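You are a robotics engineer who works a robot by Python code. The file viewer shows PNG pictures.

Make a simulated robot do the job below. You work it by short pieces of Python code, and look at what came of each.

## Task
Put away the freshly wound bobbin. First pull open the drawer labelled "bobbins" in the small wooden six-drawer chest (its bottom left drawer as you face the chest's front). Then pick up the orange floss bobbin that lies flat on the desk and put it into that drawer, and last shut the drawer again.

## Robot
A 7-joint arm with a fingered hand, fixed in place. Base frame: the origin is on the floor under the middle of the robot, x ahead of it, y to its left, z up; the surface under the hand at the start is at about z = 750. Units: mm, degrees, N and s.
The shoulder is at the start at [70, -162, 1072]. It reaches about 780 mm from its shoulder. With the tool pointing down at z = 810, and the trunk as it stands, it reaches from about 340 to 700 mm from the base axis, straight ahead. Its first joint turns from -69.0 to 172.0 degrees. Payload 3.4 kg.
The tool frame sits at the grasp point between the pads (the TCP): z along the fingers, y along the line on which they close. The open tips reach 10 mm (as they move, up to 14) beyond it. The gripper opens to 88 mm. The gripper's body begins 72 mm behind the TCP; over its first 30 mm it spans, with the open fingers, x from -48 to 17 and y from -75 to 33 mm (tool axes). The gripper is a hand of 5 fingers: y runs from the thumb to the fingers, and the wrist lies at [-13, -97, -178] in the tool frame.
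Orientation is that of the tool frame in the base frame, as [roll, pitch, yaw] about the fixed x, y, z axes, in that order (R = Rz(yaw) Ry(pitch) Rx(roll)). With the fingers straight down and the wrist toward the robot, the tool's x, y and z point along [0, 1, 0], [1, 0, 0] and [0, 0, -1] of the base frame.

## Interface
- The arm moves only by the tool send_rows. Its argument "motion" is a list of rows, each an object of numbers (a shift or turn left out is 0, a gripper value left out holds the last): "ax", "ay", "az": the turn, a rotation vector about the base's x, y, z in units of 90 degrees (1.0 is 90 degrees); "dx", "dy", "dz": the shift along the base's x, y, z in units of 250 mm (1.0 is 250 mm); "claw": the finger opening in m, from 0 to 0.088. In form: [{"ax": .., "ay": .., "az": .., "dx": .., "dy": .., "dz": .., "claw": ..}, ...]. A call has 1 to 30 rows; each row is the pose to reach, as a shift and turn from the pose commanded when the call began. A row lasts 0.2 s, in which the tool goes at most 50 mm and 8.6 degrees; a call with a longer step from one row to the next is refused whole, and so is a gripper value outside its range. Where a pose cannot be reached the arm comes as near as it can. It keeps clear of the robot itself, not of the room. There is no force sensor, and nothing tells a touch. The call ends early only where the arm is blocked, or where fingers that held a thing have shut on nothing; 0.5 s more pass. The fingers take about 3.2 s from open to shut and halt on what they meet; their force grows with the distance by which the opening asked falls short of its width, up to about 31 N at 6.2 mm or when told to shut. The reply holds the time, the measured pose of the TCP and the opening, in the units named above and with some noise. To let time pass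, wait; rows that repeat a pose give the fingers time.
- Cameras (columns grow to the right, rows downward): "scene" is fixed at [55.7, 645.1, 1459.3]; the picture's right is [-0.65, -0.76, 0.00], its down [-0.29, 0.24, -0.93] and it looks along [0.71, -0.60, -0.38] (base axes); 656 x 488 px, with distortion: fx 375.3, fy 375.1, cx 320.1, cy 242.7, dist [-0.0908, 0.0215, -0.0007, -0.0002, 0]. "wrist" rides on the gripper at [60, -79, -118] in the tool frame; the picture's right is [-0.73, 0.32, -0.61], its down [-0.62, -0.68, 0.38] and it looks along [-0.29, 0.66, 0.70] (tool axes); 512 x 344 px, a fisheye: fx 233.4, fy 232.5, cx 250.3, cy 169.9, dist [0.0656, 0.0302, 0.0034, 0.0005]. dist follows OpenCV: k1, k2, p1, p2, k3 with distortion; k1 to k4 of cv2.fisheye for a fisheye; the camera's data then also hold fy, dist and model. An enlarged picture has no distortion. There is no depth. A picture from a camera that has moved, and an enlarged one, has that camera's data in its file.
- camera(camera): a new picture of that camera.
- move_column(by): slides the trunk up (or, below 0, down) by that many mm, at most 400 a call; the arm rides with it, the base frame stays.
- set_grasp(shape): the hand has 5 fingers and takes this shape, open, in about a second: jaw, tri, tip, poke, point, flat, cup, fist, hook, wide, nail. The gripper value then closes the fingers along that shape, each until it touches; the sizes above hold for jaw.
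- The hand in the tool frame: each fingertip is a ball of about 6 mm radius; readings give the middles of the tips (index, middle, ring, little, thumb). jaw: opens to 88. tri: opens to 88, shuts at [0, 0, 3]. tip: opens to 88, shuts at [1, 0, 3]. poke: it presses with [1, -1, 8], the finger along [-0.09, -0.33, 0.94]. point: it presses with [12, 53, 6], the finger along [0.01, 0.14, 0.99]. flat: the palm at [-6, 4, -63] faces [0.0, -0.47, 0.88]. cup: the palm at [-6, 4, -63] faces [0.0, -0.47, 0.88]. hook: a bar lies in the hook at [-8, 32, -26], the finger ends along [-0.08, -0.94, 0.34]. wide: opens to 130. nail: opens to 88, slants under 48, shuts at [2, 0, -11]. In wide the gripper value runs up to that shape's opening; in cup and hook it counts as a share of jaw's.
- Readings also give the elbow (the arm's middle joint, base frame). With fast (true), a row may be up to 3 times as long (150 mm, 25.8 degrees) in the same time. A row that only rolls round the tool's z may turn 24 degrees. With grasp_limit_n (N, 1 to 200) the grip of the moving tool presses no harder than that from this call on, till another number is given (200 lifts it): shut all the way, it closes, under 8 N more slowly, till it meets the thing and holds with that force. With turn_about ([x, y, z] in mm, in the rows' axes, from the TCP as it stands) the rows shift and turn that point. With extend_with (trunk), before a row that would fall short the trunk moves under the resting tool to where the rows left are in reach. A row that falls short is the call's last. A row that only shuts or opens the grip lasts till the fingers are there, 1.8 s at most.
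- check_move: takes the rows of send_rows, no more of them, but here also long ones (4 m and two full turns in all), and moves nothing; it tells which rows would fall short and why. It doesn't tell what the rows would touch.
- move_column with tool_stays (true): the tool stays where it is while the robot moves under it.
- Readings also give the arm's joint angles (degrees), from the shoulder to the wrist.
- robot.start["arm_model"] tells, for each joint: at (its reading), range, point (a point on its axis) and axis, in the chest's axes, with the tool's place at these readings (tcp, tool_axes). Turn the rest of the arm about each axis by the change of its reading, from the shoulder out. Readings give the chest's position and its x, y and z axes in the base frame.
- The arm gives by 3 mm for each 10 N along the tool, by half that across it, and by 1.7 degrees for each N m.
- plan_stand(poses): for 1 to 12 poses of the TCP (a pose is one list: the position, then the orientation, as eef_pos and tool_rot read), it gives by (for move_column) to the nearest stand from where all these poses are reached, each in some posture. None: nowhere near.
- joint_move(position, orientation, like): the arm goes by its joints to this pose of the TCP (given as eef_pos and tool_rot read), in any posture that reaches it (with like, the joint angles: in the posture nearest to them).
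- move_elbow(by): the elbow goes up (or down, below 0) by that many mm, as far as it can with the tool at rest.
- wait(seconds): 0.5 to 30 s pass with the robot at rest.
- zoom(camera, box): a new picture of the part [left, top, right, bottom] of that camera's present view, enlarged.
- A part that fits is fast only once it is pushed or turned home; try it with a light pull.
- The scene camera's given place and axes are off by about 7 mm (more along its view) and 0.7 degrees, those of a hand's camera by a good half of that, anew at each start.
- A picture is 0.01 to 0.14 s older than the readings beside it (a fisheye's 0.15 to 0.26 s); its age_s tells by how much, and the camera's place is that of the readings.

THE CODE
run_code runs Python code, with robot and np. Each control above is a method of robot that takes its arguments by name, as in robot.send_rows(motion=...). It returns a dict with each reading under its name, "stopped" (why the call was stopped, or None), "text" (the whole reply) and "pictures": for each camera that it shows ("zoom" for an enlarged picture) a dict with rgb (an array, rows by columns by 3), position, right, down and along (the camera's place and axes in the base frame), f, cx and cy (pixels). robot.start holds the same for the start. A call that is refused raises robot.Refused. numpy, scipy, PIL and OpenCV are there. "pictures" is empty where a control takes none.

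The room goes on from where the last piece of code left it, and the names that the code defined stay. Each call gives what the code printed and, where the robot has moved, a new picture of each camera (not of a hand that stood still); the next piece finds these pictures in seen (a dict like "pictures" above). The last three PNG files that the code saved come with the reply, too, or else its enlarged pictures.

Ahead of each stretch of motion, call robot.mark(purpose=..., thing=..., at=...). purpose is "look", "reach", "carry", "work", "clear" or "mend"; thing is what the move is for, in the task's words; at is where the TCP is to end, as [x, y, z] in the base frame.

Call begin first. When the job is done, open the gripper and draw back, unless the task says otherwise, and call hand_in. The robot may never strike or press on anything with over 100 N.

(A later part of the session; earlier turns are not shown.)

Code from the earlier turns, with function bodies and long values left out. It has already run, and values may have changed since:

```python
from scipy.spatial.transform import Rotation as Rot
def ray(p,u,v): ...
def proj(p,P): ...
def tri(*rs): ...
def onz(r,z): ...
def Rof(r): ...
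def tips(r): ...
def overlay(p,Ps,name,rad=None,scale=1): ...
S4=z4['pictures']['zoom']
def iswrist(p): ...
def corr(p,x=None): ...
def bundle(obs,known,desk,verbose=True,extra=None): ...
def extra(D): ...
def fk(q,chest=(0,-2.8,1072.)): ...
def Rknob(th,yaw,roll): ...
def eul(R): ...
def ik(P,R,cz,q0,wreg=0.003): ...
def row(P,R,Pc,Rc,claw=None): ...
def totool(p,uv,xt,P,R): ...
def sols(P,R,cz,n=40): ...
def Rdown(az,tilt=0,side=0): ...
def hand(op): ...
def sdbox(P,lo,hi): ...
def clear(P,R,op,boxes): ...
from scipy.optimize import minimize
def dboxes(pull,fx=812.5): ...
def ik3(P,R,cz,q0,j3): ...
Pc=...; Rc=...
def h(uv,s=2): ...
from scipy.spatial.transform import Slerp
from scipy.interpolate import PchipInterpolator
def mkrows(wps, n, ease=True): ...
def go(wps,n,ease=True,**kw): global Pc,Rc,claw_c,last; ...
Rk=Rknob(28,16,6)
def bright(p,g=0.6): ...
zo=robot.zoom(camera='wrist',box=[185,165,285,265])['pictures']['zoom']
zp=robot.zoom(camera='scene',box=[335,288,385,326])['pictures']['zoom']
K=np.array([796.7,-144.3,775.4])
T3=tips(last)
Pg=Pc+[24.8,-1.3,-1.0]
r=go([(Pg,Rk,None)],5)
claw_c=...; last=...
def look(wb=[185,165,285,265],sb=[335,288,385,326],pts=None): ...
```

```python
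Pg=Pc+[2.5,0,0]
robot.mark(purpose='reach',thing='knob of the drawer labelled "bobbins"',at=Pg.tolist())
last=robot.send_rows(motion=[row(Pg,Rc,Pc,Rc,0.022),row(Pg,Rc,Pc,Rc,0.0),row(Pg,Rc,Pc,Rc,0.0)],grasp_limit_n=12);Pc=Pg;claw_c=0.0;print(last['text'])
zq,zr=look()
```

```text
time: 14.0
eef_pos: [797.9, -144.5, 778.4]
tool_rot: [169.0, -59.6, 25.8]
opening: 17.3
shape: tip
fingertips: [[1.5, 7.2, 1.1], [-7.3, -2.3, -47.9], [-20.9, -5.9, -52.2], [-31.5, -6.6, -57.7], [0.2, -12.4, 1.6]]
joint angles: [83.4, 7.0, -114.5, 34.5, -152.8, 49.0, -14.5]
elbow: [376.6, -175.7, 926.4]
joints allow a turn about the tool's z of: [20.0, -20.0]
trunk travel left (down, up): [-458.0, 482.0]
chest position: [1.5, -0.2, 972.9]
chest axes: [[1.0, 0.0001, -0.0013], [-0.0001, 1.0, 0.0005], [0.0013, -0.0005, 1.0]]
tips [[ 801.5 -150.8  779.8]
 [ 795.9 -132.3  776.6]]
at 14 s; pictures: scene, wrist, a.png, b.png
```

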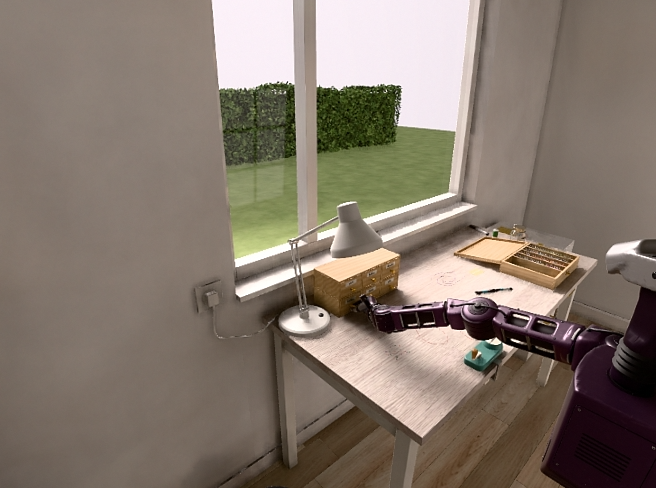

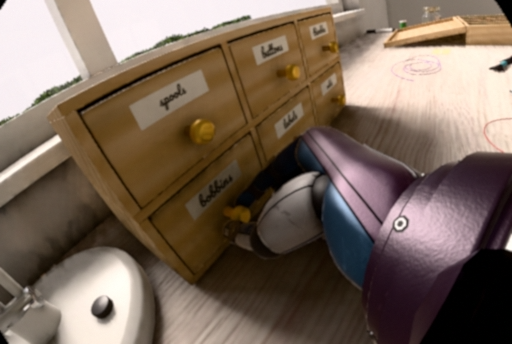

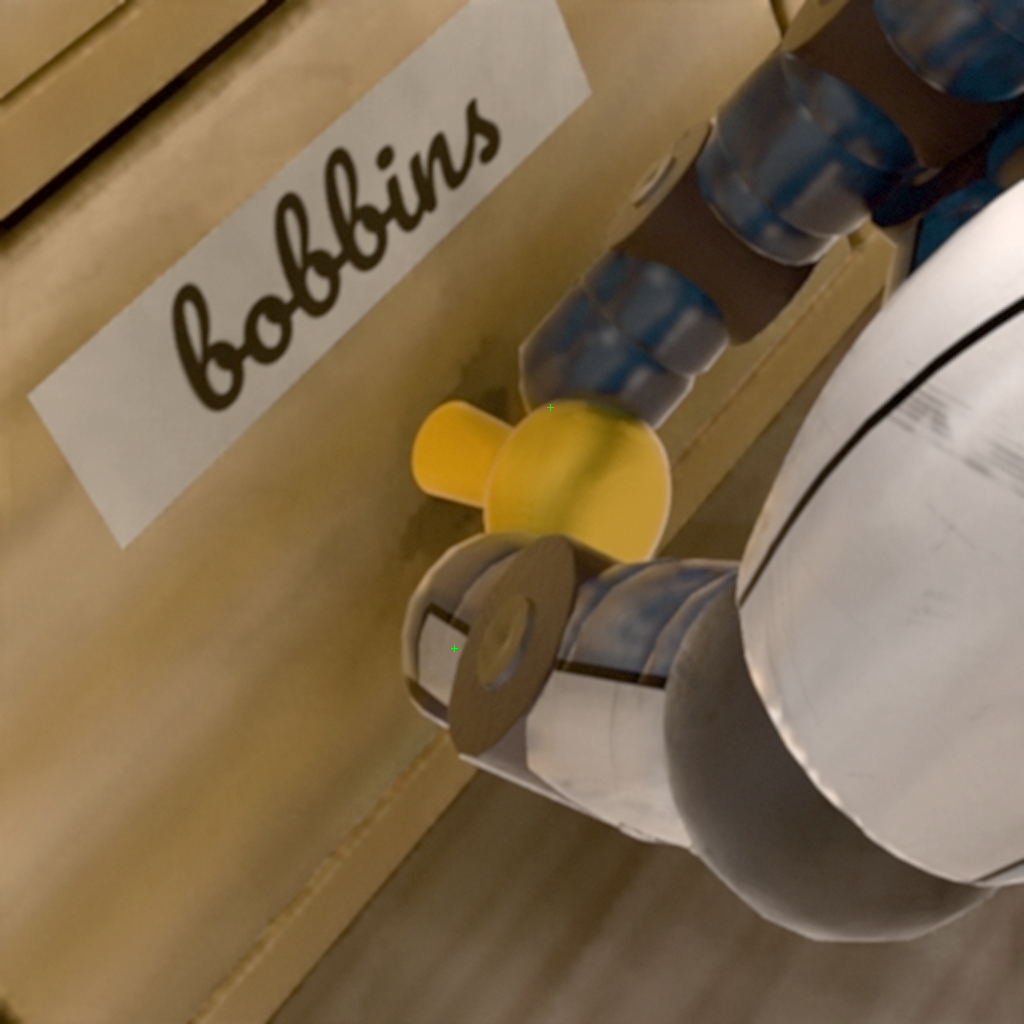

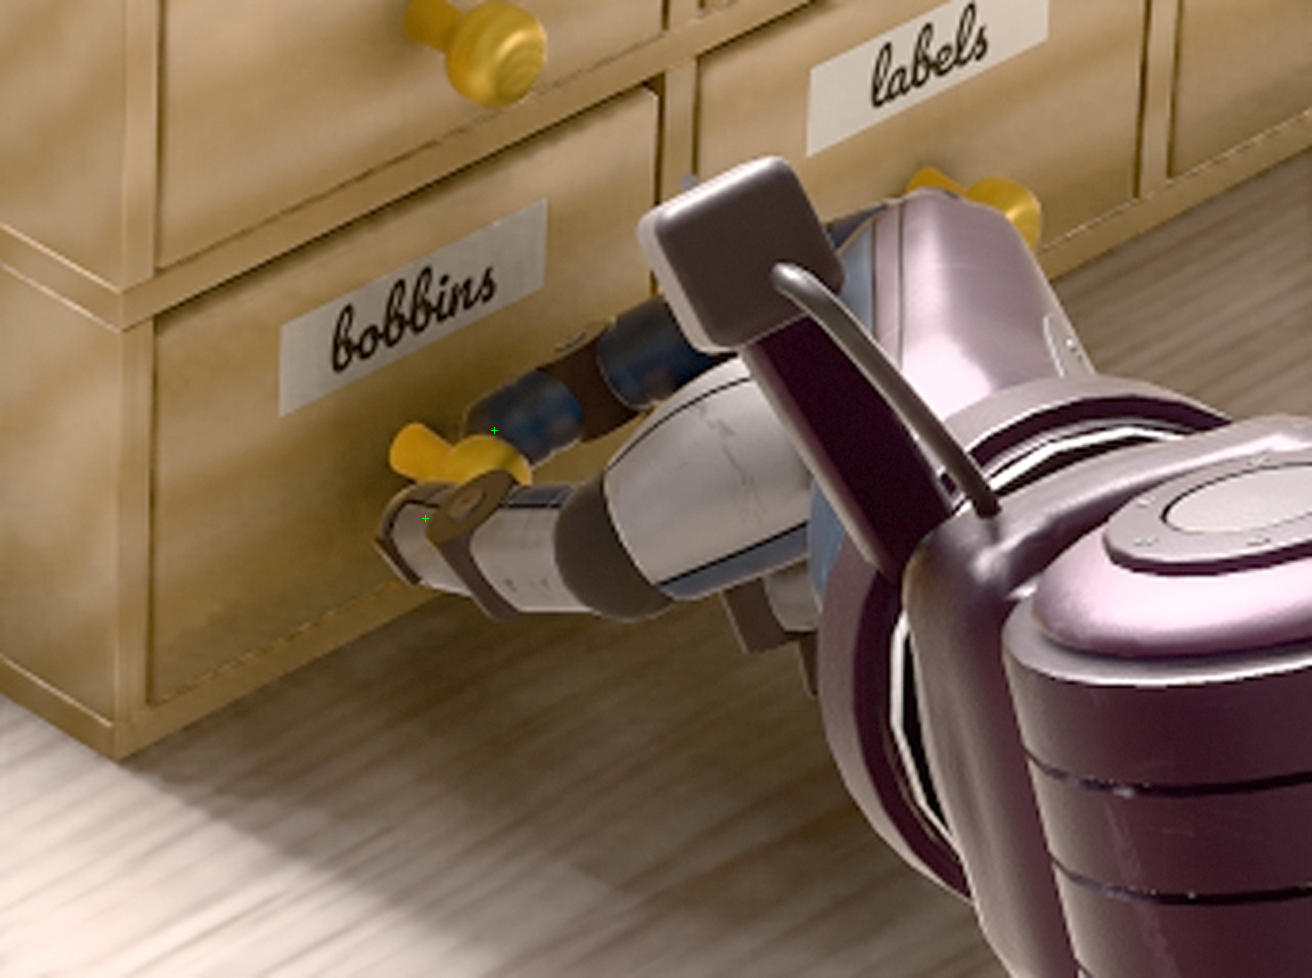

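```python
Pgrasp=Pc.copy()
Pe=Pc+[-85,-0.2,-0.8]
robot.mark(purpose='work',thing='drawer labelled "bobbins" (pull open)',at=Pe.tolist())
r=go([(Pe,Rk,None)],15)
zs,zt=look([120,110,320,300],[325,275,400,335])
```

```text
time: 17.4
eef_pos: [712.9, -145.6, 777.3]
tool_rot: [168.8, -59.6, 25.9]
opening: 17.0
shape: tip
fingertips: [[1.9, 9.0, 1.4], [-6.9, -1.7, -50.2], [-21.3, -3.5, -55.2], [-30.9, -5.0, -59.7], [0.6, -12.9, 2.1]]
joint angles: [92.7, 21.8, -122.2, 77.4, -157.5, 70.8, 2.1]
elbow: [363.5, -256.0, 967.5]
joints allow a turn about the tool's z of: [360.0, -20.0]
trunk travel left (down, up): [-458.0, 482.0]
chest position: [1.7, -0.5, 971.9]
chest axes: [[1.0, 0.0, -0.0013], [0.0, 1.0, 0.0007], [0.0013, -0.0007, 1.0]]
tips [[ 717.4 -153.5  779.1]
 [ 711.4 -132.7  775.5]]
at 17 s; pictures: scene, wrist, a.png, b.png
```

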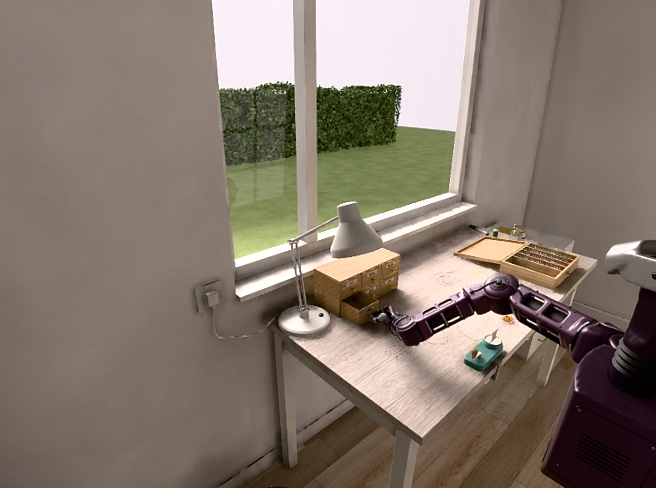

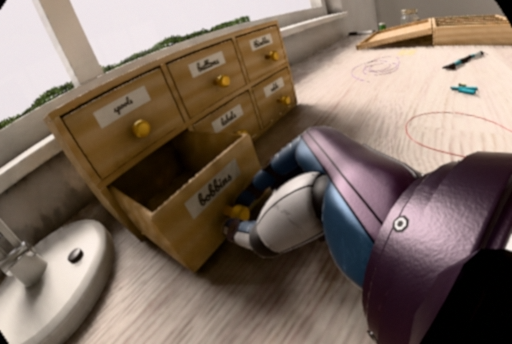

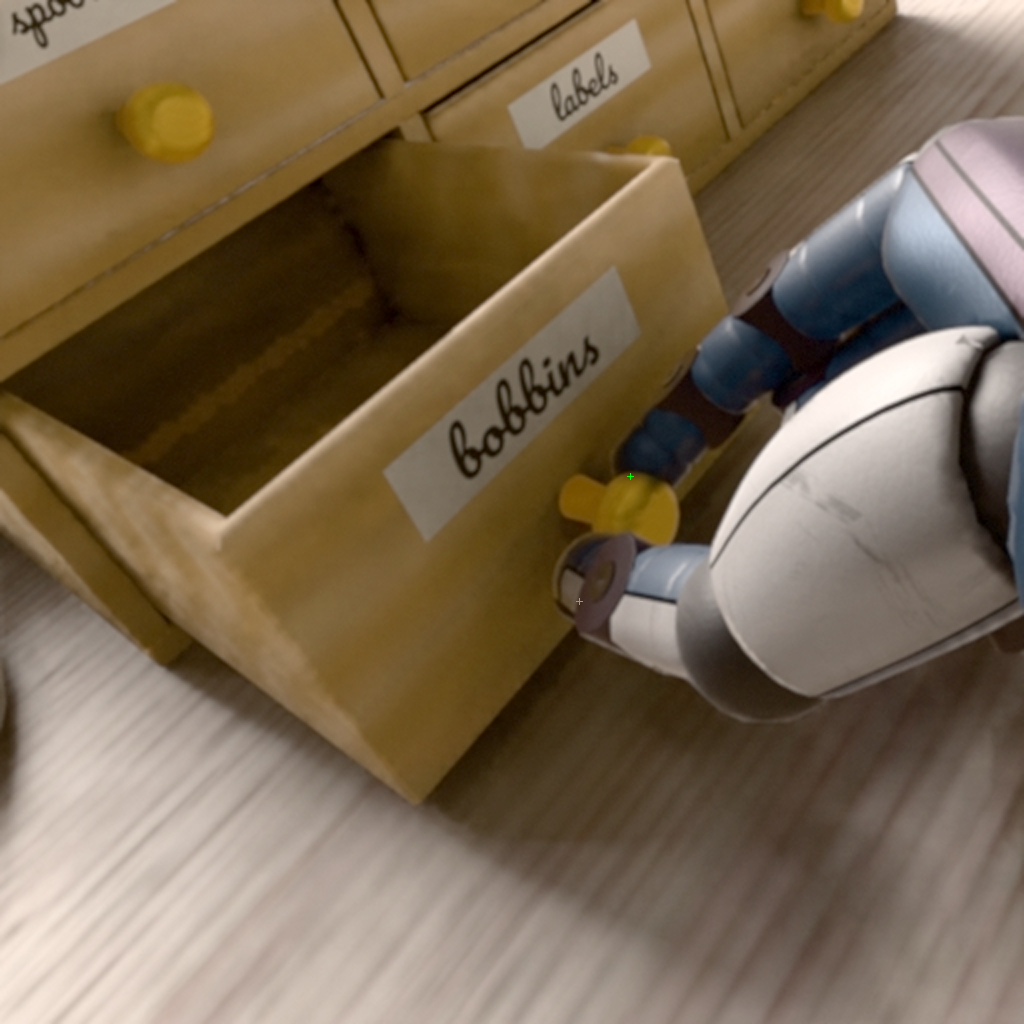

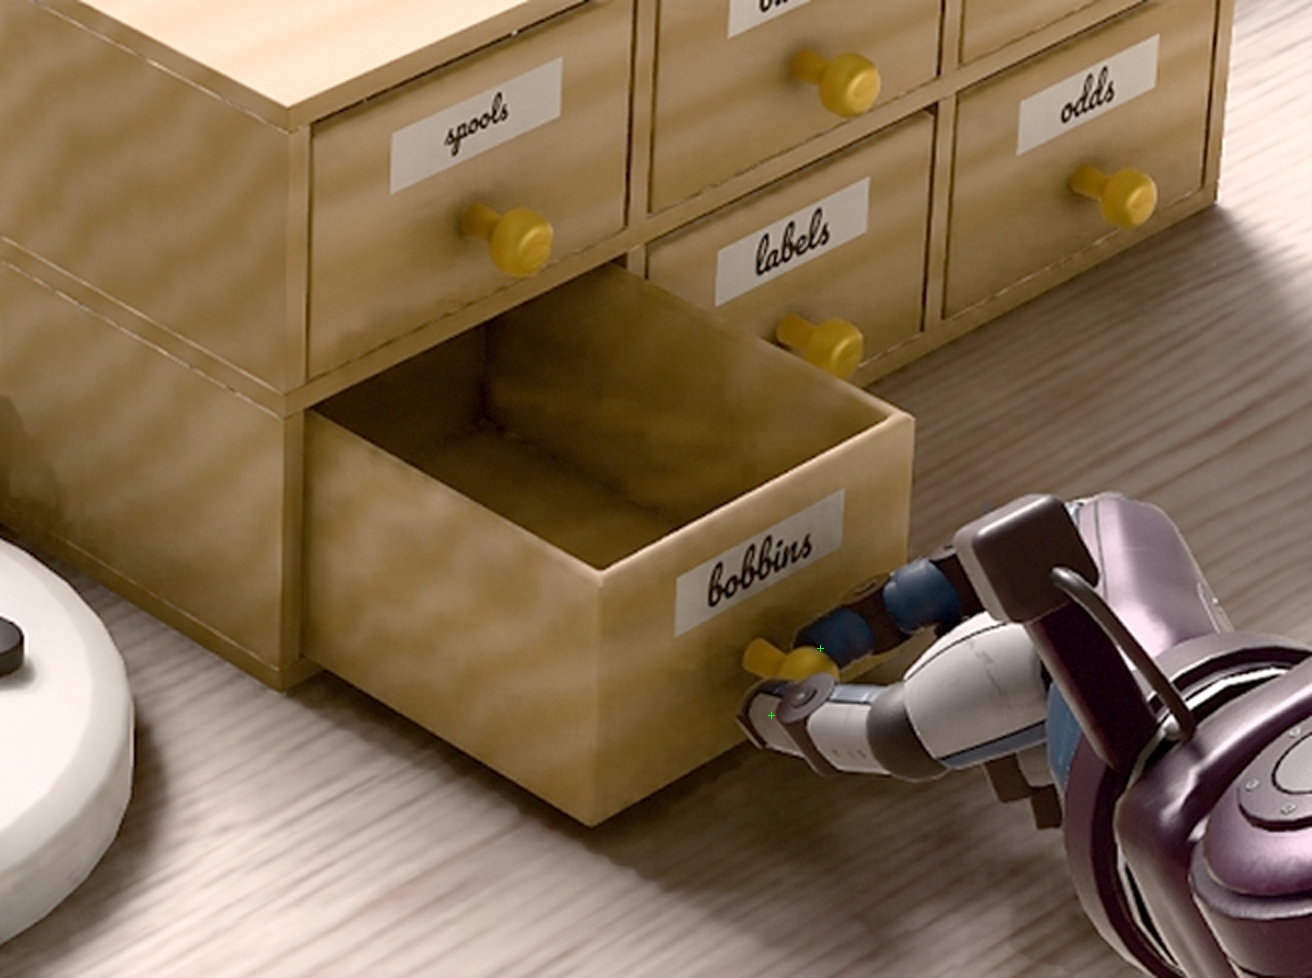

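```python
cs,ct=corr(zs),corr(zt)
for n,a,b in [('FTL',(219,543),(603,583)),('FTR',(678,158),(914,417)),('FBL',(417,805),(591,827)),('inner FTL',(226,516),(602,570)),('inner FTR',(657,161),(892,414)),('back floor R',(392,318),(483,427)),('chest BFL',(163,667),(281,692)),('spools knob',(170,123),(522,243))]:
    print(n,*tri(ray(cs,*h(a)),ray(ct,*h(b))))
c4=corr(S4)
for n,uv,z in [('c1',(199,236),755),('c2',(276,172),755),('c3',(446,243),755),('c4',(372,313),755),('top',(322,228),760),('hole',(390,270),755),('thr near L',(240,250),755),('thr near R',(340,294),755),('thr far L',(305,189),758),('thr far R',(402,234),758)]:
    print(n,onz(ray(c4,*uv),z))
```

```text
FTL [ 730.8 -103.1  809.9] [0.3, 0.3]
FTR [ 733.3 -199.5  808.1] [1.2, 1.2]
FBL [ 730.3 -102.4  752.8] [0.2, 0.2]
inner FTL [ 733.9 -106.2  810.2] [0.4, 0.4]
inner FTR [ 738.1 -198.6  807.3] [1.6, 1.6]
back floor R [ 846.8 -189.5  757.9] [1.2, 1.2]
chest BFL [811.9 -94.7 747.1] [0.2, 0.2]
spools knob [ 798.2 -148.8  840.2] [0.9, 0.9]
c1 [ 440.1 -480.4  755. ]
c2 [ 440.3 -519.8  755. ]
c3 [ 401.7 -520.2  755. ]
c4 [ 400.8 -479.8  755. ]
top [ 420.4 -496.7  760. ]
hole [ 405.5 -499.7  755. ]
thr near L [ 431.4 -482.   755. ]
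thr near R [ 408.8 -481.8  755. ]
thr far L [ 431.1 -512.9  758. ]
thr far R [ 408.4 -511.3  758. ]
at 17 s; pictures: none, as the robot has not moved
```

```python
def ony(r,y):
    o,d=r;return o+d*(y-o[1])/d[1]
for n,a,b,y in [('FTL',(219,543),(603,583),-97.3),('FTR',(678,158),(914,417),-191.3),('FBL',(417,805),(591,827),-97.3),('inner FTL',(226,516),(602,570),-100.3),('inner FTR',(657,161),(892,414),-188.3),('back floor R',(392,318),(483,427),-188.3),('chest BFL',(163,667),(281,692),-91.7),('spools knob',(170,123),(522,243),-144.4),('side top at chest',(0,388),(308,410),-97.3)]:
    print(n,ony(ray(cs,*h(a)),y),ony(ray(ct,*h(b)),y))
def hand(op):
    h_=op/2+6
    iP=np.array([4,np.interp(h_,[6,22,49],[23,30,38]),-31]);iD=np.array([2,np.interp(h_,[6,22,49],[14,27,45.5]),-10.5]);iT=np.array([0,h_,2])
    tM=np.array([0,np.interp(h_,[6,22,49],[-23,-30,-35]),-42]);tI=np.array([0,np.interp(h_,[6,22,49],[-15,-27,-45]),-16]);tT=np.array([0,-h_-.5,2]);tB=np.array([-2,-21,-78])
    iM=np.array([8,26,-67]);L=[]
    def cap(a,b,ra,rb,n=4):
        for t in np.linspace(0,1,n):L.append(np.r_[np.array(a)*(1-t)+np.array(b)*t,ra*(1-t)+rb*t])
    cap(iT,iD,6,7,3);cap(tT,tI,7,8,4)
    cap(iD,iP,7,8,5);cap(iP,iM,8,10,7);cap(tI,tM,8,9.5,6);cap(tM,tM*.55+tB*.45,9.5,13);cap(tM*.55+tB*.45,tB,13,13)
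    for M,Pp,Dd,Tt in [((-9,28,-67),(-9,25,-28),(-8,2,-33),(-7,-2,-45)),((-24,25,-69),(-23,23,-31),(-22,1,-37),(-21,-5,-52)),((-39,19,-72),(-38,18,-40),(-34,0,-44),(-31,-6,-56))]:
        cap(M,Pp,9,8,7);cap(Pp,Dd,8,7,4);cap(Dd,Tt,7,6,2)
    for x in (6,-14,-35): cap((x,20,-72),(x,-35,-102),12,15,5)
    L.append([-13,-46,-115,33]);L.append([-13,-70,-142,38]);L.append([-13,-97,-178,52]);L.append([60,-85,-125,25])
    return np.array(L)
def dboxes(pull,fx=810.5):
    x0=fx-pull
    return [((x0,-191.5,755),(x0+4,-97,814.5)),((x0,-191.5,755),(fx,-188,814.5)),((x0,-100.5,755),(fx,-97,814.5)),((fx,-402,815),(942,-91,886)),((x0,-191,755),(fx+30,-97,759)),((792.5,-150.5,835),(fx,-138,847.5))]
Hh=hand(38)
def cl2(P,R,B):
    W=P+Hh[:,:3]@R.T
    return np.array([(sdbox(W,np.array(lo,float),np.array(hi,float))-Hh[:,3]).min() for lo,hi in B])
res={}
for pull in (85,92,100):
    B=dboxes(pull);out=[]
    for az in (-80,-60,-40,-20,0,20,40):
      for z in (770,780,790):
        def cons(v):
            P=np.array([v[0],v[1],z]);R=Rdown(*v[2:5]);w=P+R@[-13,-97,-178]
            return np.r_[cl2(P,R,B)[[0,1,2,3,5]]-v[5],562-np.linalg.norm(w-[71.5,-160,972])]
        s=minimize(lambda v:-v[5]+0.001*(v[3]**2+v[4]**2),[815-pull/2,-144,az,15,0,-5],bounds=[(745,805),(-170,-118),(-100,60),(-30,35),(-35,35),(-30,30)],constraints=dict(type='ineq',fun=cons),method='SLSQP')
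        if cons(s.x).min()>-.2: out.append(np.r_[z,s.x])
    out=np.array(out)
    for z in (770,780,790):
        o=out[out[:,0]==z];o=o[np.argsort(-o[:,-1])]
        print(pull,o[0],o[len(o)//2])
```

```text
FTL [695.8 -97.3 831.3] [725.4 -97.3 814.6]
FTR [ 723.3 -191.3  814.5] [ 727.8 -191.3  813. ]
FBL [698.8 -97.3 786.8] [725.9 -97.3 757.8]
inner FTL [ 702.4 -100.3  829.1] [ 728.5 -100.3  814.8]
inner FTR [ 725.1 -188.3  815.6] [ 731.1 -188.3  813.4]
back floor R [ 843.  -188.3  761.1] [ 846.  -188.3  757.4]
chest BFL [760.1 -91.7 782.2] [808.8 -91.7 749.8]
spools knob [ 784.  -144.4  844.1] [ 794.7 -144.4  842.5]
side top at chest [743.7 -97.3 836.8] [808.2 -97.3 815.5]
85 [ 770.   791.8 -118.   -23.5   22.1   18.    -0.7] [ 770.   789.7 -119.    -4.3   24.5    3.2   -1.3]
85 [ 780.   785.2 -126.3  -45.7   11.4   29.7    0.4] [ 780.   787.  -170.    27.6   20.2  -22.2   -1.2]
85 [ 790.   782.1 -156.9  -29.9   22.6    7.5    2.3] [ 790.   781.3 -149.6  -36.5   21.1   13.2    2.1]
92 [ 770.   784.  -122.6  -21.8   21.2   10.     2.5] [ 770.   785.1 -125.7  -39.8   16.1   24.6    1.9]
92 [ 780.   779.4 -129.5  -45.1   14.    24.1    3.2] [ 780.   779.4 -129.5  -45.1   14.    24.1    3.2]
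92 [ 790.   779.1 -162.2  -31.7   27.4    2.9    4.6] [ 790.   774.6 -149.3  -38.    20.9   10.7    4.1]
100 [ 770.   777.1 -134.6  -16.6   22.8   -3.3    5.5] [ 770.   776.  -130.8  -36.4   18.    15.1    5. ]
100 [ 780.   768.6 -130.5  -36.9   13.5   14.4    5.3] [ 780.   768.6 -130.5  -36.9   13.5   14.4    5.3]
100 [ 790.   767.3 -138.3  -43.6   18.5   13.2    6.9] [ 790.   767.7 -148.6  -38.1   20.6    7.4    6.7]
at 17 s; pictures: none, as the robot has not moved
```

```python
Pe=Pc+[-14,0,0]
robot.mark(purpose='work',thing='drawer labelled "bobbins" (pull open)',at=Pe.tolist())
r=go([(Pe,Rk,None)],5)
zu,zv=look([120,110,320,300],[325,275,400,335])
```

```text
time: 18.9
eef_pos: [699.3, -147.4, 776.8]
tool_rot: [168.8, -59.6, 25.9]
opening: 17.0
shape: tip
fingertips: [[2.2, 9.3, 2.5], [-6.9, -1.7, -50.2], [-21.3, -3.5, -55.2], [-30.9, -5.0, -59.7], [0.6, -12.9, 2.1]]
joint angles: [93.4, 23.6, -122.4, 82.4, -158.3, 73.8, 3.4]
elbow: [361.8, -261.5, 974.4]
joints allow a turn about the tool's z of: [360.0, -20.0]
trunk travel left (down, up): [-458.0, 482.0]
chest position: [2.0, -0.9, 971.9]
chest axes: [[1.0, 0.0, -0.0017], [0.0, 1.0, 0.0011], [0.0017, -0.0011, 1.0]]
tips [[ 705.  -155.3  778.4]
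 [ 697.8 -134.5  775. ]]
at 19 s; pictures: scene, wrist, a.png, b.png
```

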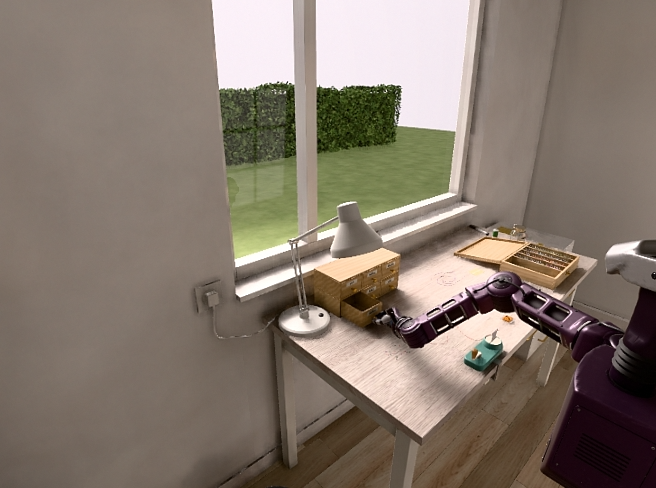

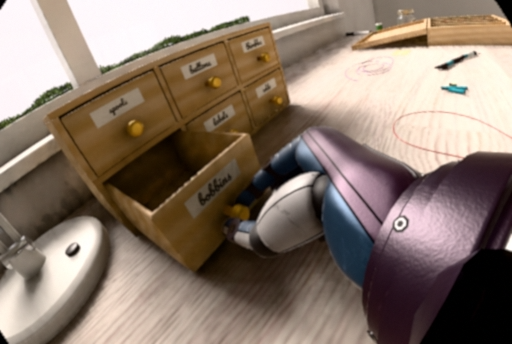

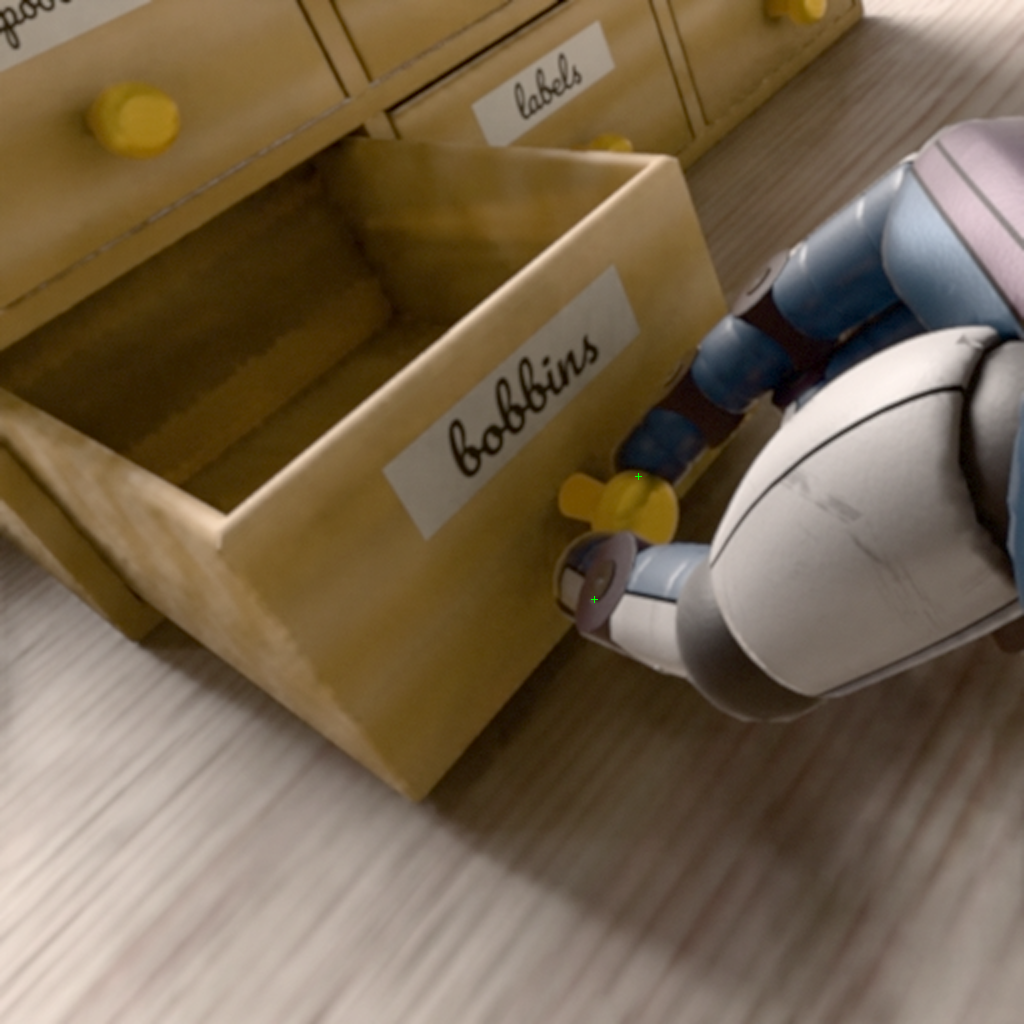

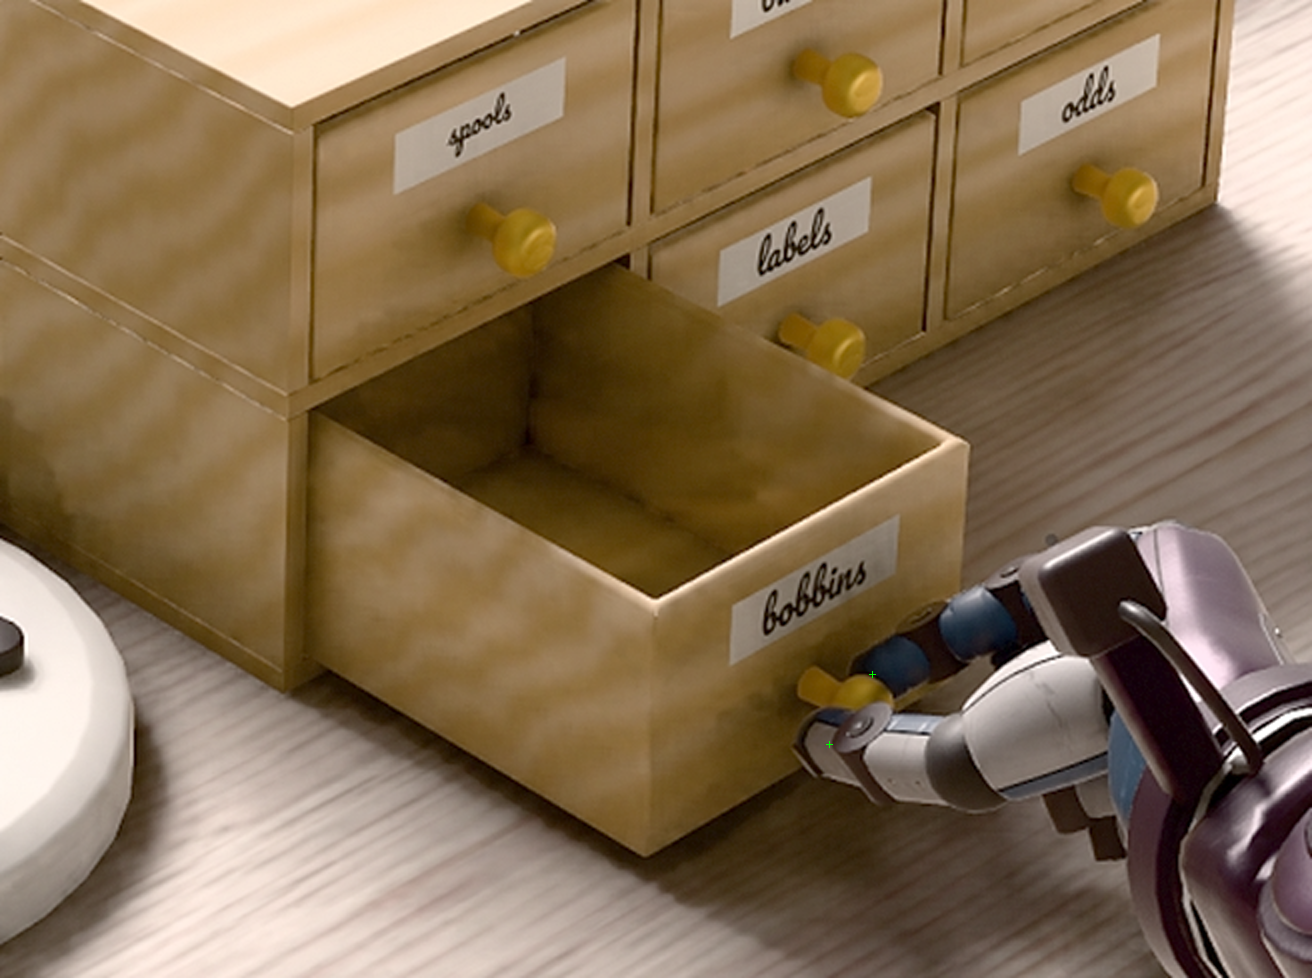

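```python
Popen=Pc.copy()
Hh=hand(42);B=dboxes(98,809.7)
for z in (772,778,785):
  for az,side in ((-10,0),(-25,10),(-40,18),(-55,25)):
    def cons(v):
        P=np.array([v[0],v[1],z]);R=Rdown(az,v[2],v[3]);w=P+R@[-13,-97,-178]
        return np.r_[cl2(P,R,B)[[0,1,2,3,5]]-v[4],563-np.linalg.norm(w-[71.5,-160,972])]
    s=minimize(lambda v:-v[4]+0.001*(v[2]**2+(v[3]-18)**2),[770,-138,15,side,0],bounds=[(745,805),(-170,-118),(-30,35),(-35,45),(-30,30)],constraints=dict(type='ineq',fun=cons),method='SLSQP')
    print(z,az,s.x,cons(s.x)+s.x[-1])
qq=np.array(last['joint angles'])
Rb=Rdown(-90,0,22)
for P,R in [([675,-150,783],Rknob(30,20,6)),([610,-260,830],Rknob(45,22,3)),([520,-400,830],Rknob(58,12,0)),([430,-492,805],Rb),([420.5,-500,760.5],Rb),([420.5,-500,760.5],Rdown(-90,0,30))]:
  for j3 in (-122,-140):
    q,e=ik3(np.array(P,float),R,972,qq,j3);print(P,q,round(e,1),fk(q,(0,-2.8,972))[2][3])
  qq=q
```

```text
772 -10 [ 772.  -126.6   15.     6.6    3.4] [ 3.4  9.6 13.8  8.4  3.4  5.4]
772 -25 [ 768.4 -122.     7.9   18.6    2.6] [ 2.6  2.6  2.6 13.1  2.6  2.6]
772 -40 [ 778.3 -133.1   19.9   16.4    4.7] [ 4.7  4.7  4.7 12.2  4.7  4.7]
772 -55 [ 773.9 -136.9   15.2   26.1    0.4] [ 0.4  0.4  5.  23.2 17.6  0.4]
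778 -10 [ 771.4 -125.9   15.8    6.2    3.6] [ 3.6 11.5 12.9  8.2  3.6  8.2]
778 -25 [ 765.6 -122.9    6.1   19.1    2.6] [ 2.6  2.6  3.3 13.6  2.6  2.6]
778 -40 [ 773.  -132.9   16.9   15.2    4.8] [ 4.8  4.8  4.8 14.3  4.8  4.8]
778 -55 [ 778.7 -136.8   19.9   26.7    3.4] [ 3.4  3.4  3.4 17.4 12.   3.4]
785 -10 [ 768.5 -131.6   15.5   -2.8    3.5] [ 3.5 17.2 12.7  9.2  3.5  5.7]
785 -25 [ 763.4 -122.4    4.6   21.4    2.8] [ 2.8  2.8  2.8 14.9  2.8  4.4]
785 -40 [ 767.6 -133.    14.2   14.     5.3] [ 5.3  5.3  5.3 16.9  5.3  5.3]
785 -55 [ 778.  -137.1   18.7   26.2    3.8] [ 3.8  3.8  3.8 15.   9.4  3.8]
[675, -150, 783] [  95.3   28.8 -122.    91.5 -159.6   74.3    1. ] 0.0 [ 353.  -289.7  983.7]
[675, -150, 783] [ 105.3   20.9 -140.    91.5 -152.2   68.5   14.5] 0.0 [ 361.  -255.  1029.3]
[610, -260, 830] [ 109.3   52.1 -122.   108.1 -144.2   70.   -23.8] 0.0 [ 272.7 -390.8 1027.7]
[610, -260, 830] [ 121.    45.3 -140.   108.1 -141.5   62.8  -13.5] 0.0 [ 279.1 -368.7 1072.7]
[520, -400, 830] [ 117.3   74.9 -122.   112.6 -133.5   76.1  -46.1] 0.0 [ 169.7 -454.  1007.3]
[520, -400, 830] [ 131.4   71.3 -140.   112.6 -131.5   71.5  -41.7] 0.0 [ 172.2 -448.8 1033.5]
[430, -492, 805] [  98.9   92.1 -101.2  112.8 -133.    81.   -58.9] 12.2 [  88.  -471.9  970.2]
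[430, -492, 805] [ 143.7   89.1 -147.   110.1 -131.7   81.   -58.6] 15.2 [ 101.8 -470.8  975.3]
[420.5, -500, 760.5] [ 111.7   91.2 -122.   112.4 -137.1   79.8  -53.3] 0.0 [  92.6 -471.5  965.6]
[420.5, -500, 760.5] [ 130.2   91.6 -140.   112.4 -137.4   80.3  -53.8] 0.0 [  92.1 -471.5  962.8]
[420.5, -500, 760.5] [ 110.    95.2 -122.   115.9 -144.    74.5  -46.9] 0.0 [  72.1 -472.   957.6]
[420.5, -500, 760.5] [ 130.4   97.1 -140.   115.9 -144.9   76.4  -49.7] 0.0 [  69.4 -471.   943.5]
at 19 s; pictures: none, as the robot has not moved
```

```python
robot.mark(purpose='clear',thing='knob of the drawer labelled "bobbins"',at=[668,-155,888])
last=robot.send_rows(motion=[dict(claw=0.028)]);claw_c=0.028;print(last['opening'],last['fingertips'])
if last['opening']>24:
    r=go([(Pc+[-20,0,1],Rk,None),([668,-155,788],Rknob(31,21,6),None)],5)
    if r is not None:
        last=robot.move_column(by=100);print(last['text']);Pc=Pc+[0,0,100]
        Rb=Rdown(-90,0,15)
        robot.mark(purpose='reach',thing='orange floss bobbin',at=[420.5,-500,761])
        r=go([([560,-340,875],Rknob(55,16,2),0.045),([445,-478,835],Rknob(72,3,0),0.052),([420,-500,792],Rb,0.052)],18)
        zw,zx=look([170,140,300,270],[480,285,545,335],pts=[[420.5,-500,755]])
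```

```text
25.6 [[-0.4, 19.2, 4.7], [-8.0, -3.0, -42.3], [-22.1, -6.9, -50.5], [-31.1, -7.8, -54.0], [-0.1, -21.1, 3.2]]
time: 21.8
eef_pos: [667.3, -155.6, 786.7]
tool_rot: [169.8, -56.5, 29.8]
opening: 25.7
shape: tip
fingertips: [[0.2, 20.1, 4.0], [-7.0, -3.1, -39.5], [-20.8, -5.8, -47.5], [-30.2, -6.5, -51.6], [-0.1, -21.1, 3.2]]
joint angles: [100.2, 29.1, -127.3, 94.8, -157.0, 72.8, 3.1]
elbow: [351.1, -291.8, 1004.7]
joints allow a turn about the tool's z of: [360.0, -10.0]
trunk travel left (down, up): [-458.0, 482.0]
chest position: [1.7, -1.2, 971.0]
chest axes: [[1.0, 0.0, -0.0011], [0.0, 1.0, 0.0015], [0.0011, -0.0015, 1.0]]
time: 23.6
eef_pos: [667.1, -154.0, 887.3]
tool_rot: [170.0, -56.8, 29.6]
opening: 25.7
shape: tip
fingertips: [[0.2, 20.1, 4.0], [-7.0, -3.1, -39.5], [-20.8, -5.8, -47.5], [-30.2, -6.5, -51.6], [-0.1, -21.1, 3.2]]
joint angles: [100.4, 28.8, -127.8, 94.8, -156.9, 72.8, 3.6]
elbow: [351.7, -291.5, 1103.6]
trunk travel left (down, up): [-558.0, 382.0]
chest position: [0.2, -1.2, 1071.5]
chest axes: [[1.0, 0.0, -0.0012], [0.0, 1.0, 0.0015], [0.0012, -0.0015, 1.0]]
time: 28.4
eef_pos: [419.5, -498.2, 791.6]
tool_rot: [-179.8, -15.2, -0.2]
opening: 54.3
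shape: tip
fingertips: [[-0.1, 32.5, 3.8], [-7.0, -3.1, -39.5], [-20.8, -5.8, -47.5], [-30.2, -6.5, -51.6], [-1.4, -32.7, 2.8]]
joint angles: [107.8, 83.4, -131.5, 106.0, -136.2, 74.5, -47.5]
elbow: [129.2, -465.5, 1067.0]
joints allow a turn about the tool's z of: [80.0, -80.0]
trunk travel left (down, up): [-558.0, 382.0]
chest position: [0.8, -2.1, 1068.6]
chest axes: [[1.0, 0.0, -0.0002], [0.0, 1.0, 0.0025], [0.0002, -0.0025, 1.0]]
tips [[ 420.3 -530.7  787.8]
 [ 419.  -465.5  788.6]]
at 28 s; pictures: scene, wrist, a.png, b.png
```

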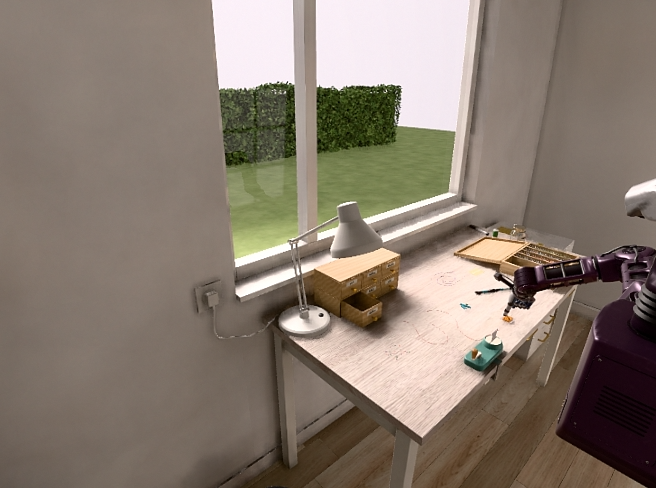

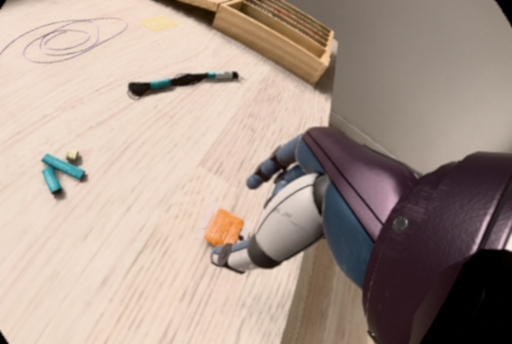

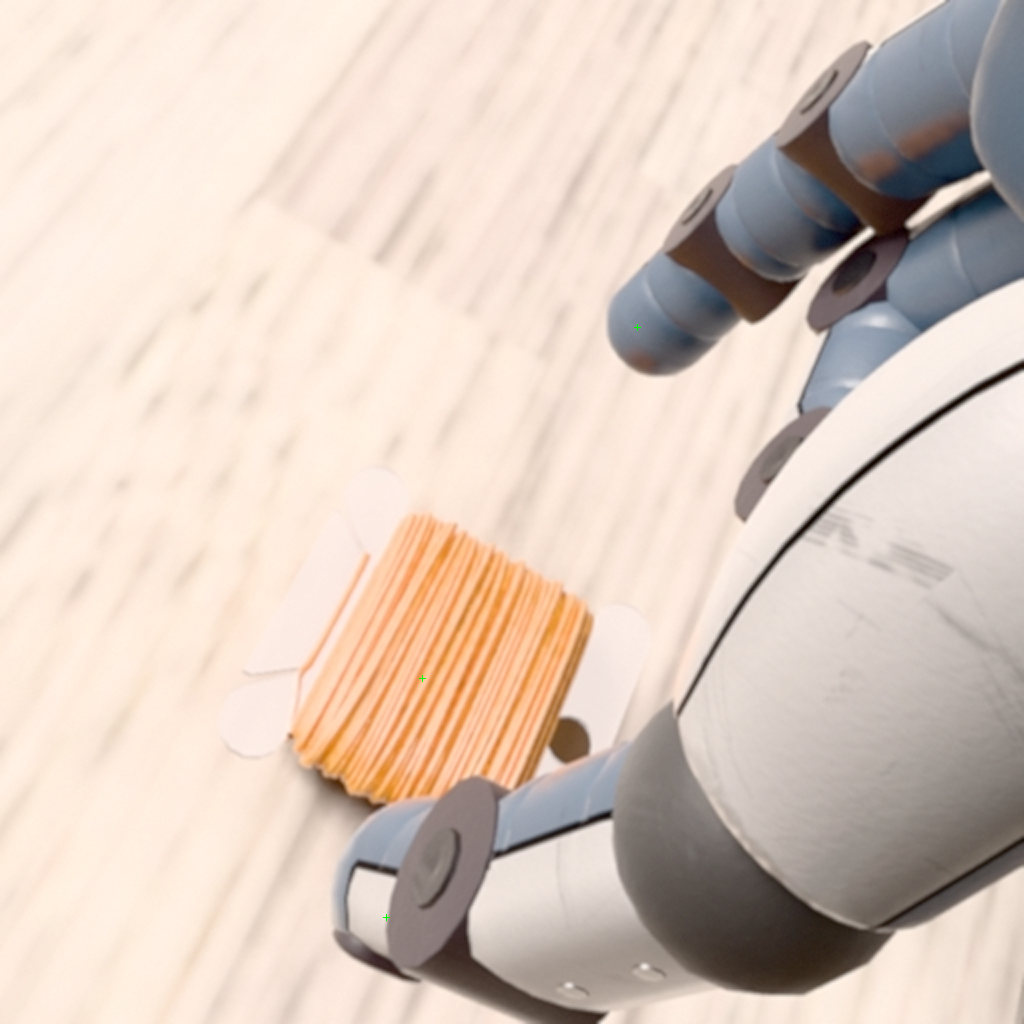

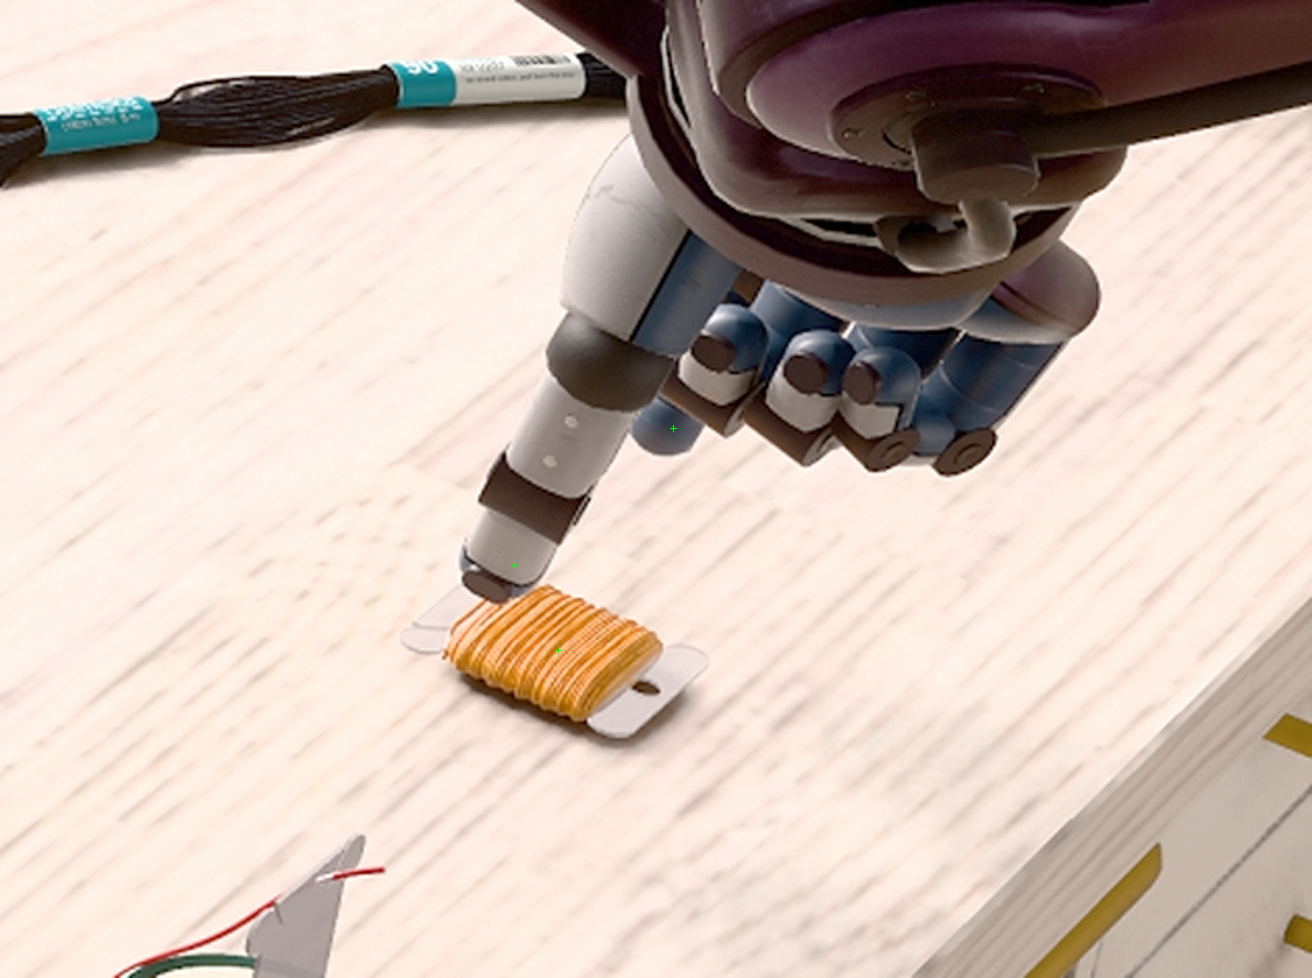

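```python
cw,cx_=corr(zw),corr(zx)
for n,a,b in [('hole',(569,739),(646,687)),('slit',(245,671),(412,623)),('thread end',(289,736),(442,658)),('desk corner',(260,198),(392,464)),('index',(657,326),(664,423)),('thumb',(410,882),(503,560))]:
    print(n,*tri(ray(cw,*h(a)),ray(cx_,*h(b))))
for n,a,z in [('hole',(569,739),755),('slit',(245,671),755),('farL',(412,514),757),('farR',(590,603),757),('nearL',(297,760),754),('near mid',(380,802),754),('lobeNL',(253,722),755),('lobeFL',(373,497),755),('lobeFR',(618,633),755)]:
    print(n,onz(ray(cw,*h(a)),z))
```

```text
hole [ 404.3 -500.8  755.8] [1.4, 1.4]
slit [ 439.3 -490.1  755.4] [2.1, 2.1]
thread end [ 432.1 -487.   753.3] [2.2, 2.2]
desk corner [ 467.  -545.1  751.5] [2.7, 2.7]
index [ 420.  -528.5  790.6] [1.4, 1.4]
thumb [ 419.9 -467.9  788.3] [1.8, 1.8]
hole [ 402.9 -502.1  755. ]
slit [ 437.4 -491.3  755. ]
farL [ 429.9 -515.6  757. ]
farR [ 407.1 -516.8  757. ]
nearL [ 428.3 -486.2  754. ]
near mid [ 418.7 -486.5  754. ]
lobeNL [ 434.2 -487.   755. ]
lobeFL [ 434.5 -516.1  755. ]
lobeFR [ 402.3 -516.4  755. ]
at 28 s; pictures: none, as the robot has not moved
```

```python
Pb=np.array([419.6,-502,759.8])
robot.mark(purpose='reach',thing='orange floss bobbin',at=Pb.tolist())
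r=go([(Pb,Rb,0.045)],6)
print(tips(last)[[0,4]])
if r is not None and r['stopped'] is None:
    last=robot.send_rows(motion=[dict(claw=0.0),dict(claw=0.0)],grasp_limit_n=5);claw_c=0.0;print(last['text'])
zy,zz=look([170,140,300,270],[480,285,545,335])
```

```text
time: 30.0
eef_pos: [420.4, -499.7, 760.2]
tool_rot: [-179.8, -15.2, -0.2]
opening: 45.1
shape: tip
fingertips: [[-0.3, 27.6, 3.7], [-7.0, -3.1, -39.5], [-20.2, -6.0, -46.0], [-30.7, -7.0, -50.2], [0.2, -29.2, 3.0]]
joint angles: [102.4, 80.5, -133.1, 102.7, -138.1, 69.2, -42.5]
elbow: [143.9, -463.7, 1063.0]
joints allow a turn about the tool's z of: [100.0, -80.0]
trunk travel left (down, up): [-558.0, 382.0]
chest position: [0.5, -1.8, 1068.7]
chest axes: [[1.0, 0.0, 0.0001], [0.0, 1.0, 0.0022], [-0.0001, -0.0022, 1.0]]
[[ 421.  -527.3  756.5]
 [ 421.5 -470.5  757.5]]
time: 31.8
eef_pos: [419.3, -501.4, 760.8]
tool_rot: [180.0, -15.3, -0.2]
opening: 19.5
shape: tip
fingertips: [[-0.2, 15.1, 3.8], [-7.1, -3.0, -46.1], [-20.3, -5.4, -50.2], [-30.0, -6.7, -55.0], [-0.7, -22.7, 2.7]]
joint angles: [102.4, 80.5, -133.0, 102.8, -138.1, 69.3, -42.6]
elbow: [143.9, -463.7, 1063.0]
joints allow a turn about the tool's z of: [100.0, -80.0]
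trunk travel left (down, up): [-558.0, 382.0]
chest position: [0.5, -1.7, 1068.6]
chest axes: [[1.0, 0.0, 0.0001], [0.0, 1.0, 0.0021], [-0.0001, -0.0021, 1.0]]
tips [[ 420.1 -516.5  757.1]
 [ 419.4 -478.7  758. ]]
at 32 s; pictures: scene, wrist, a.png, b.png
```

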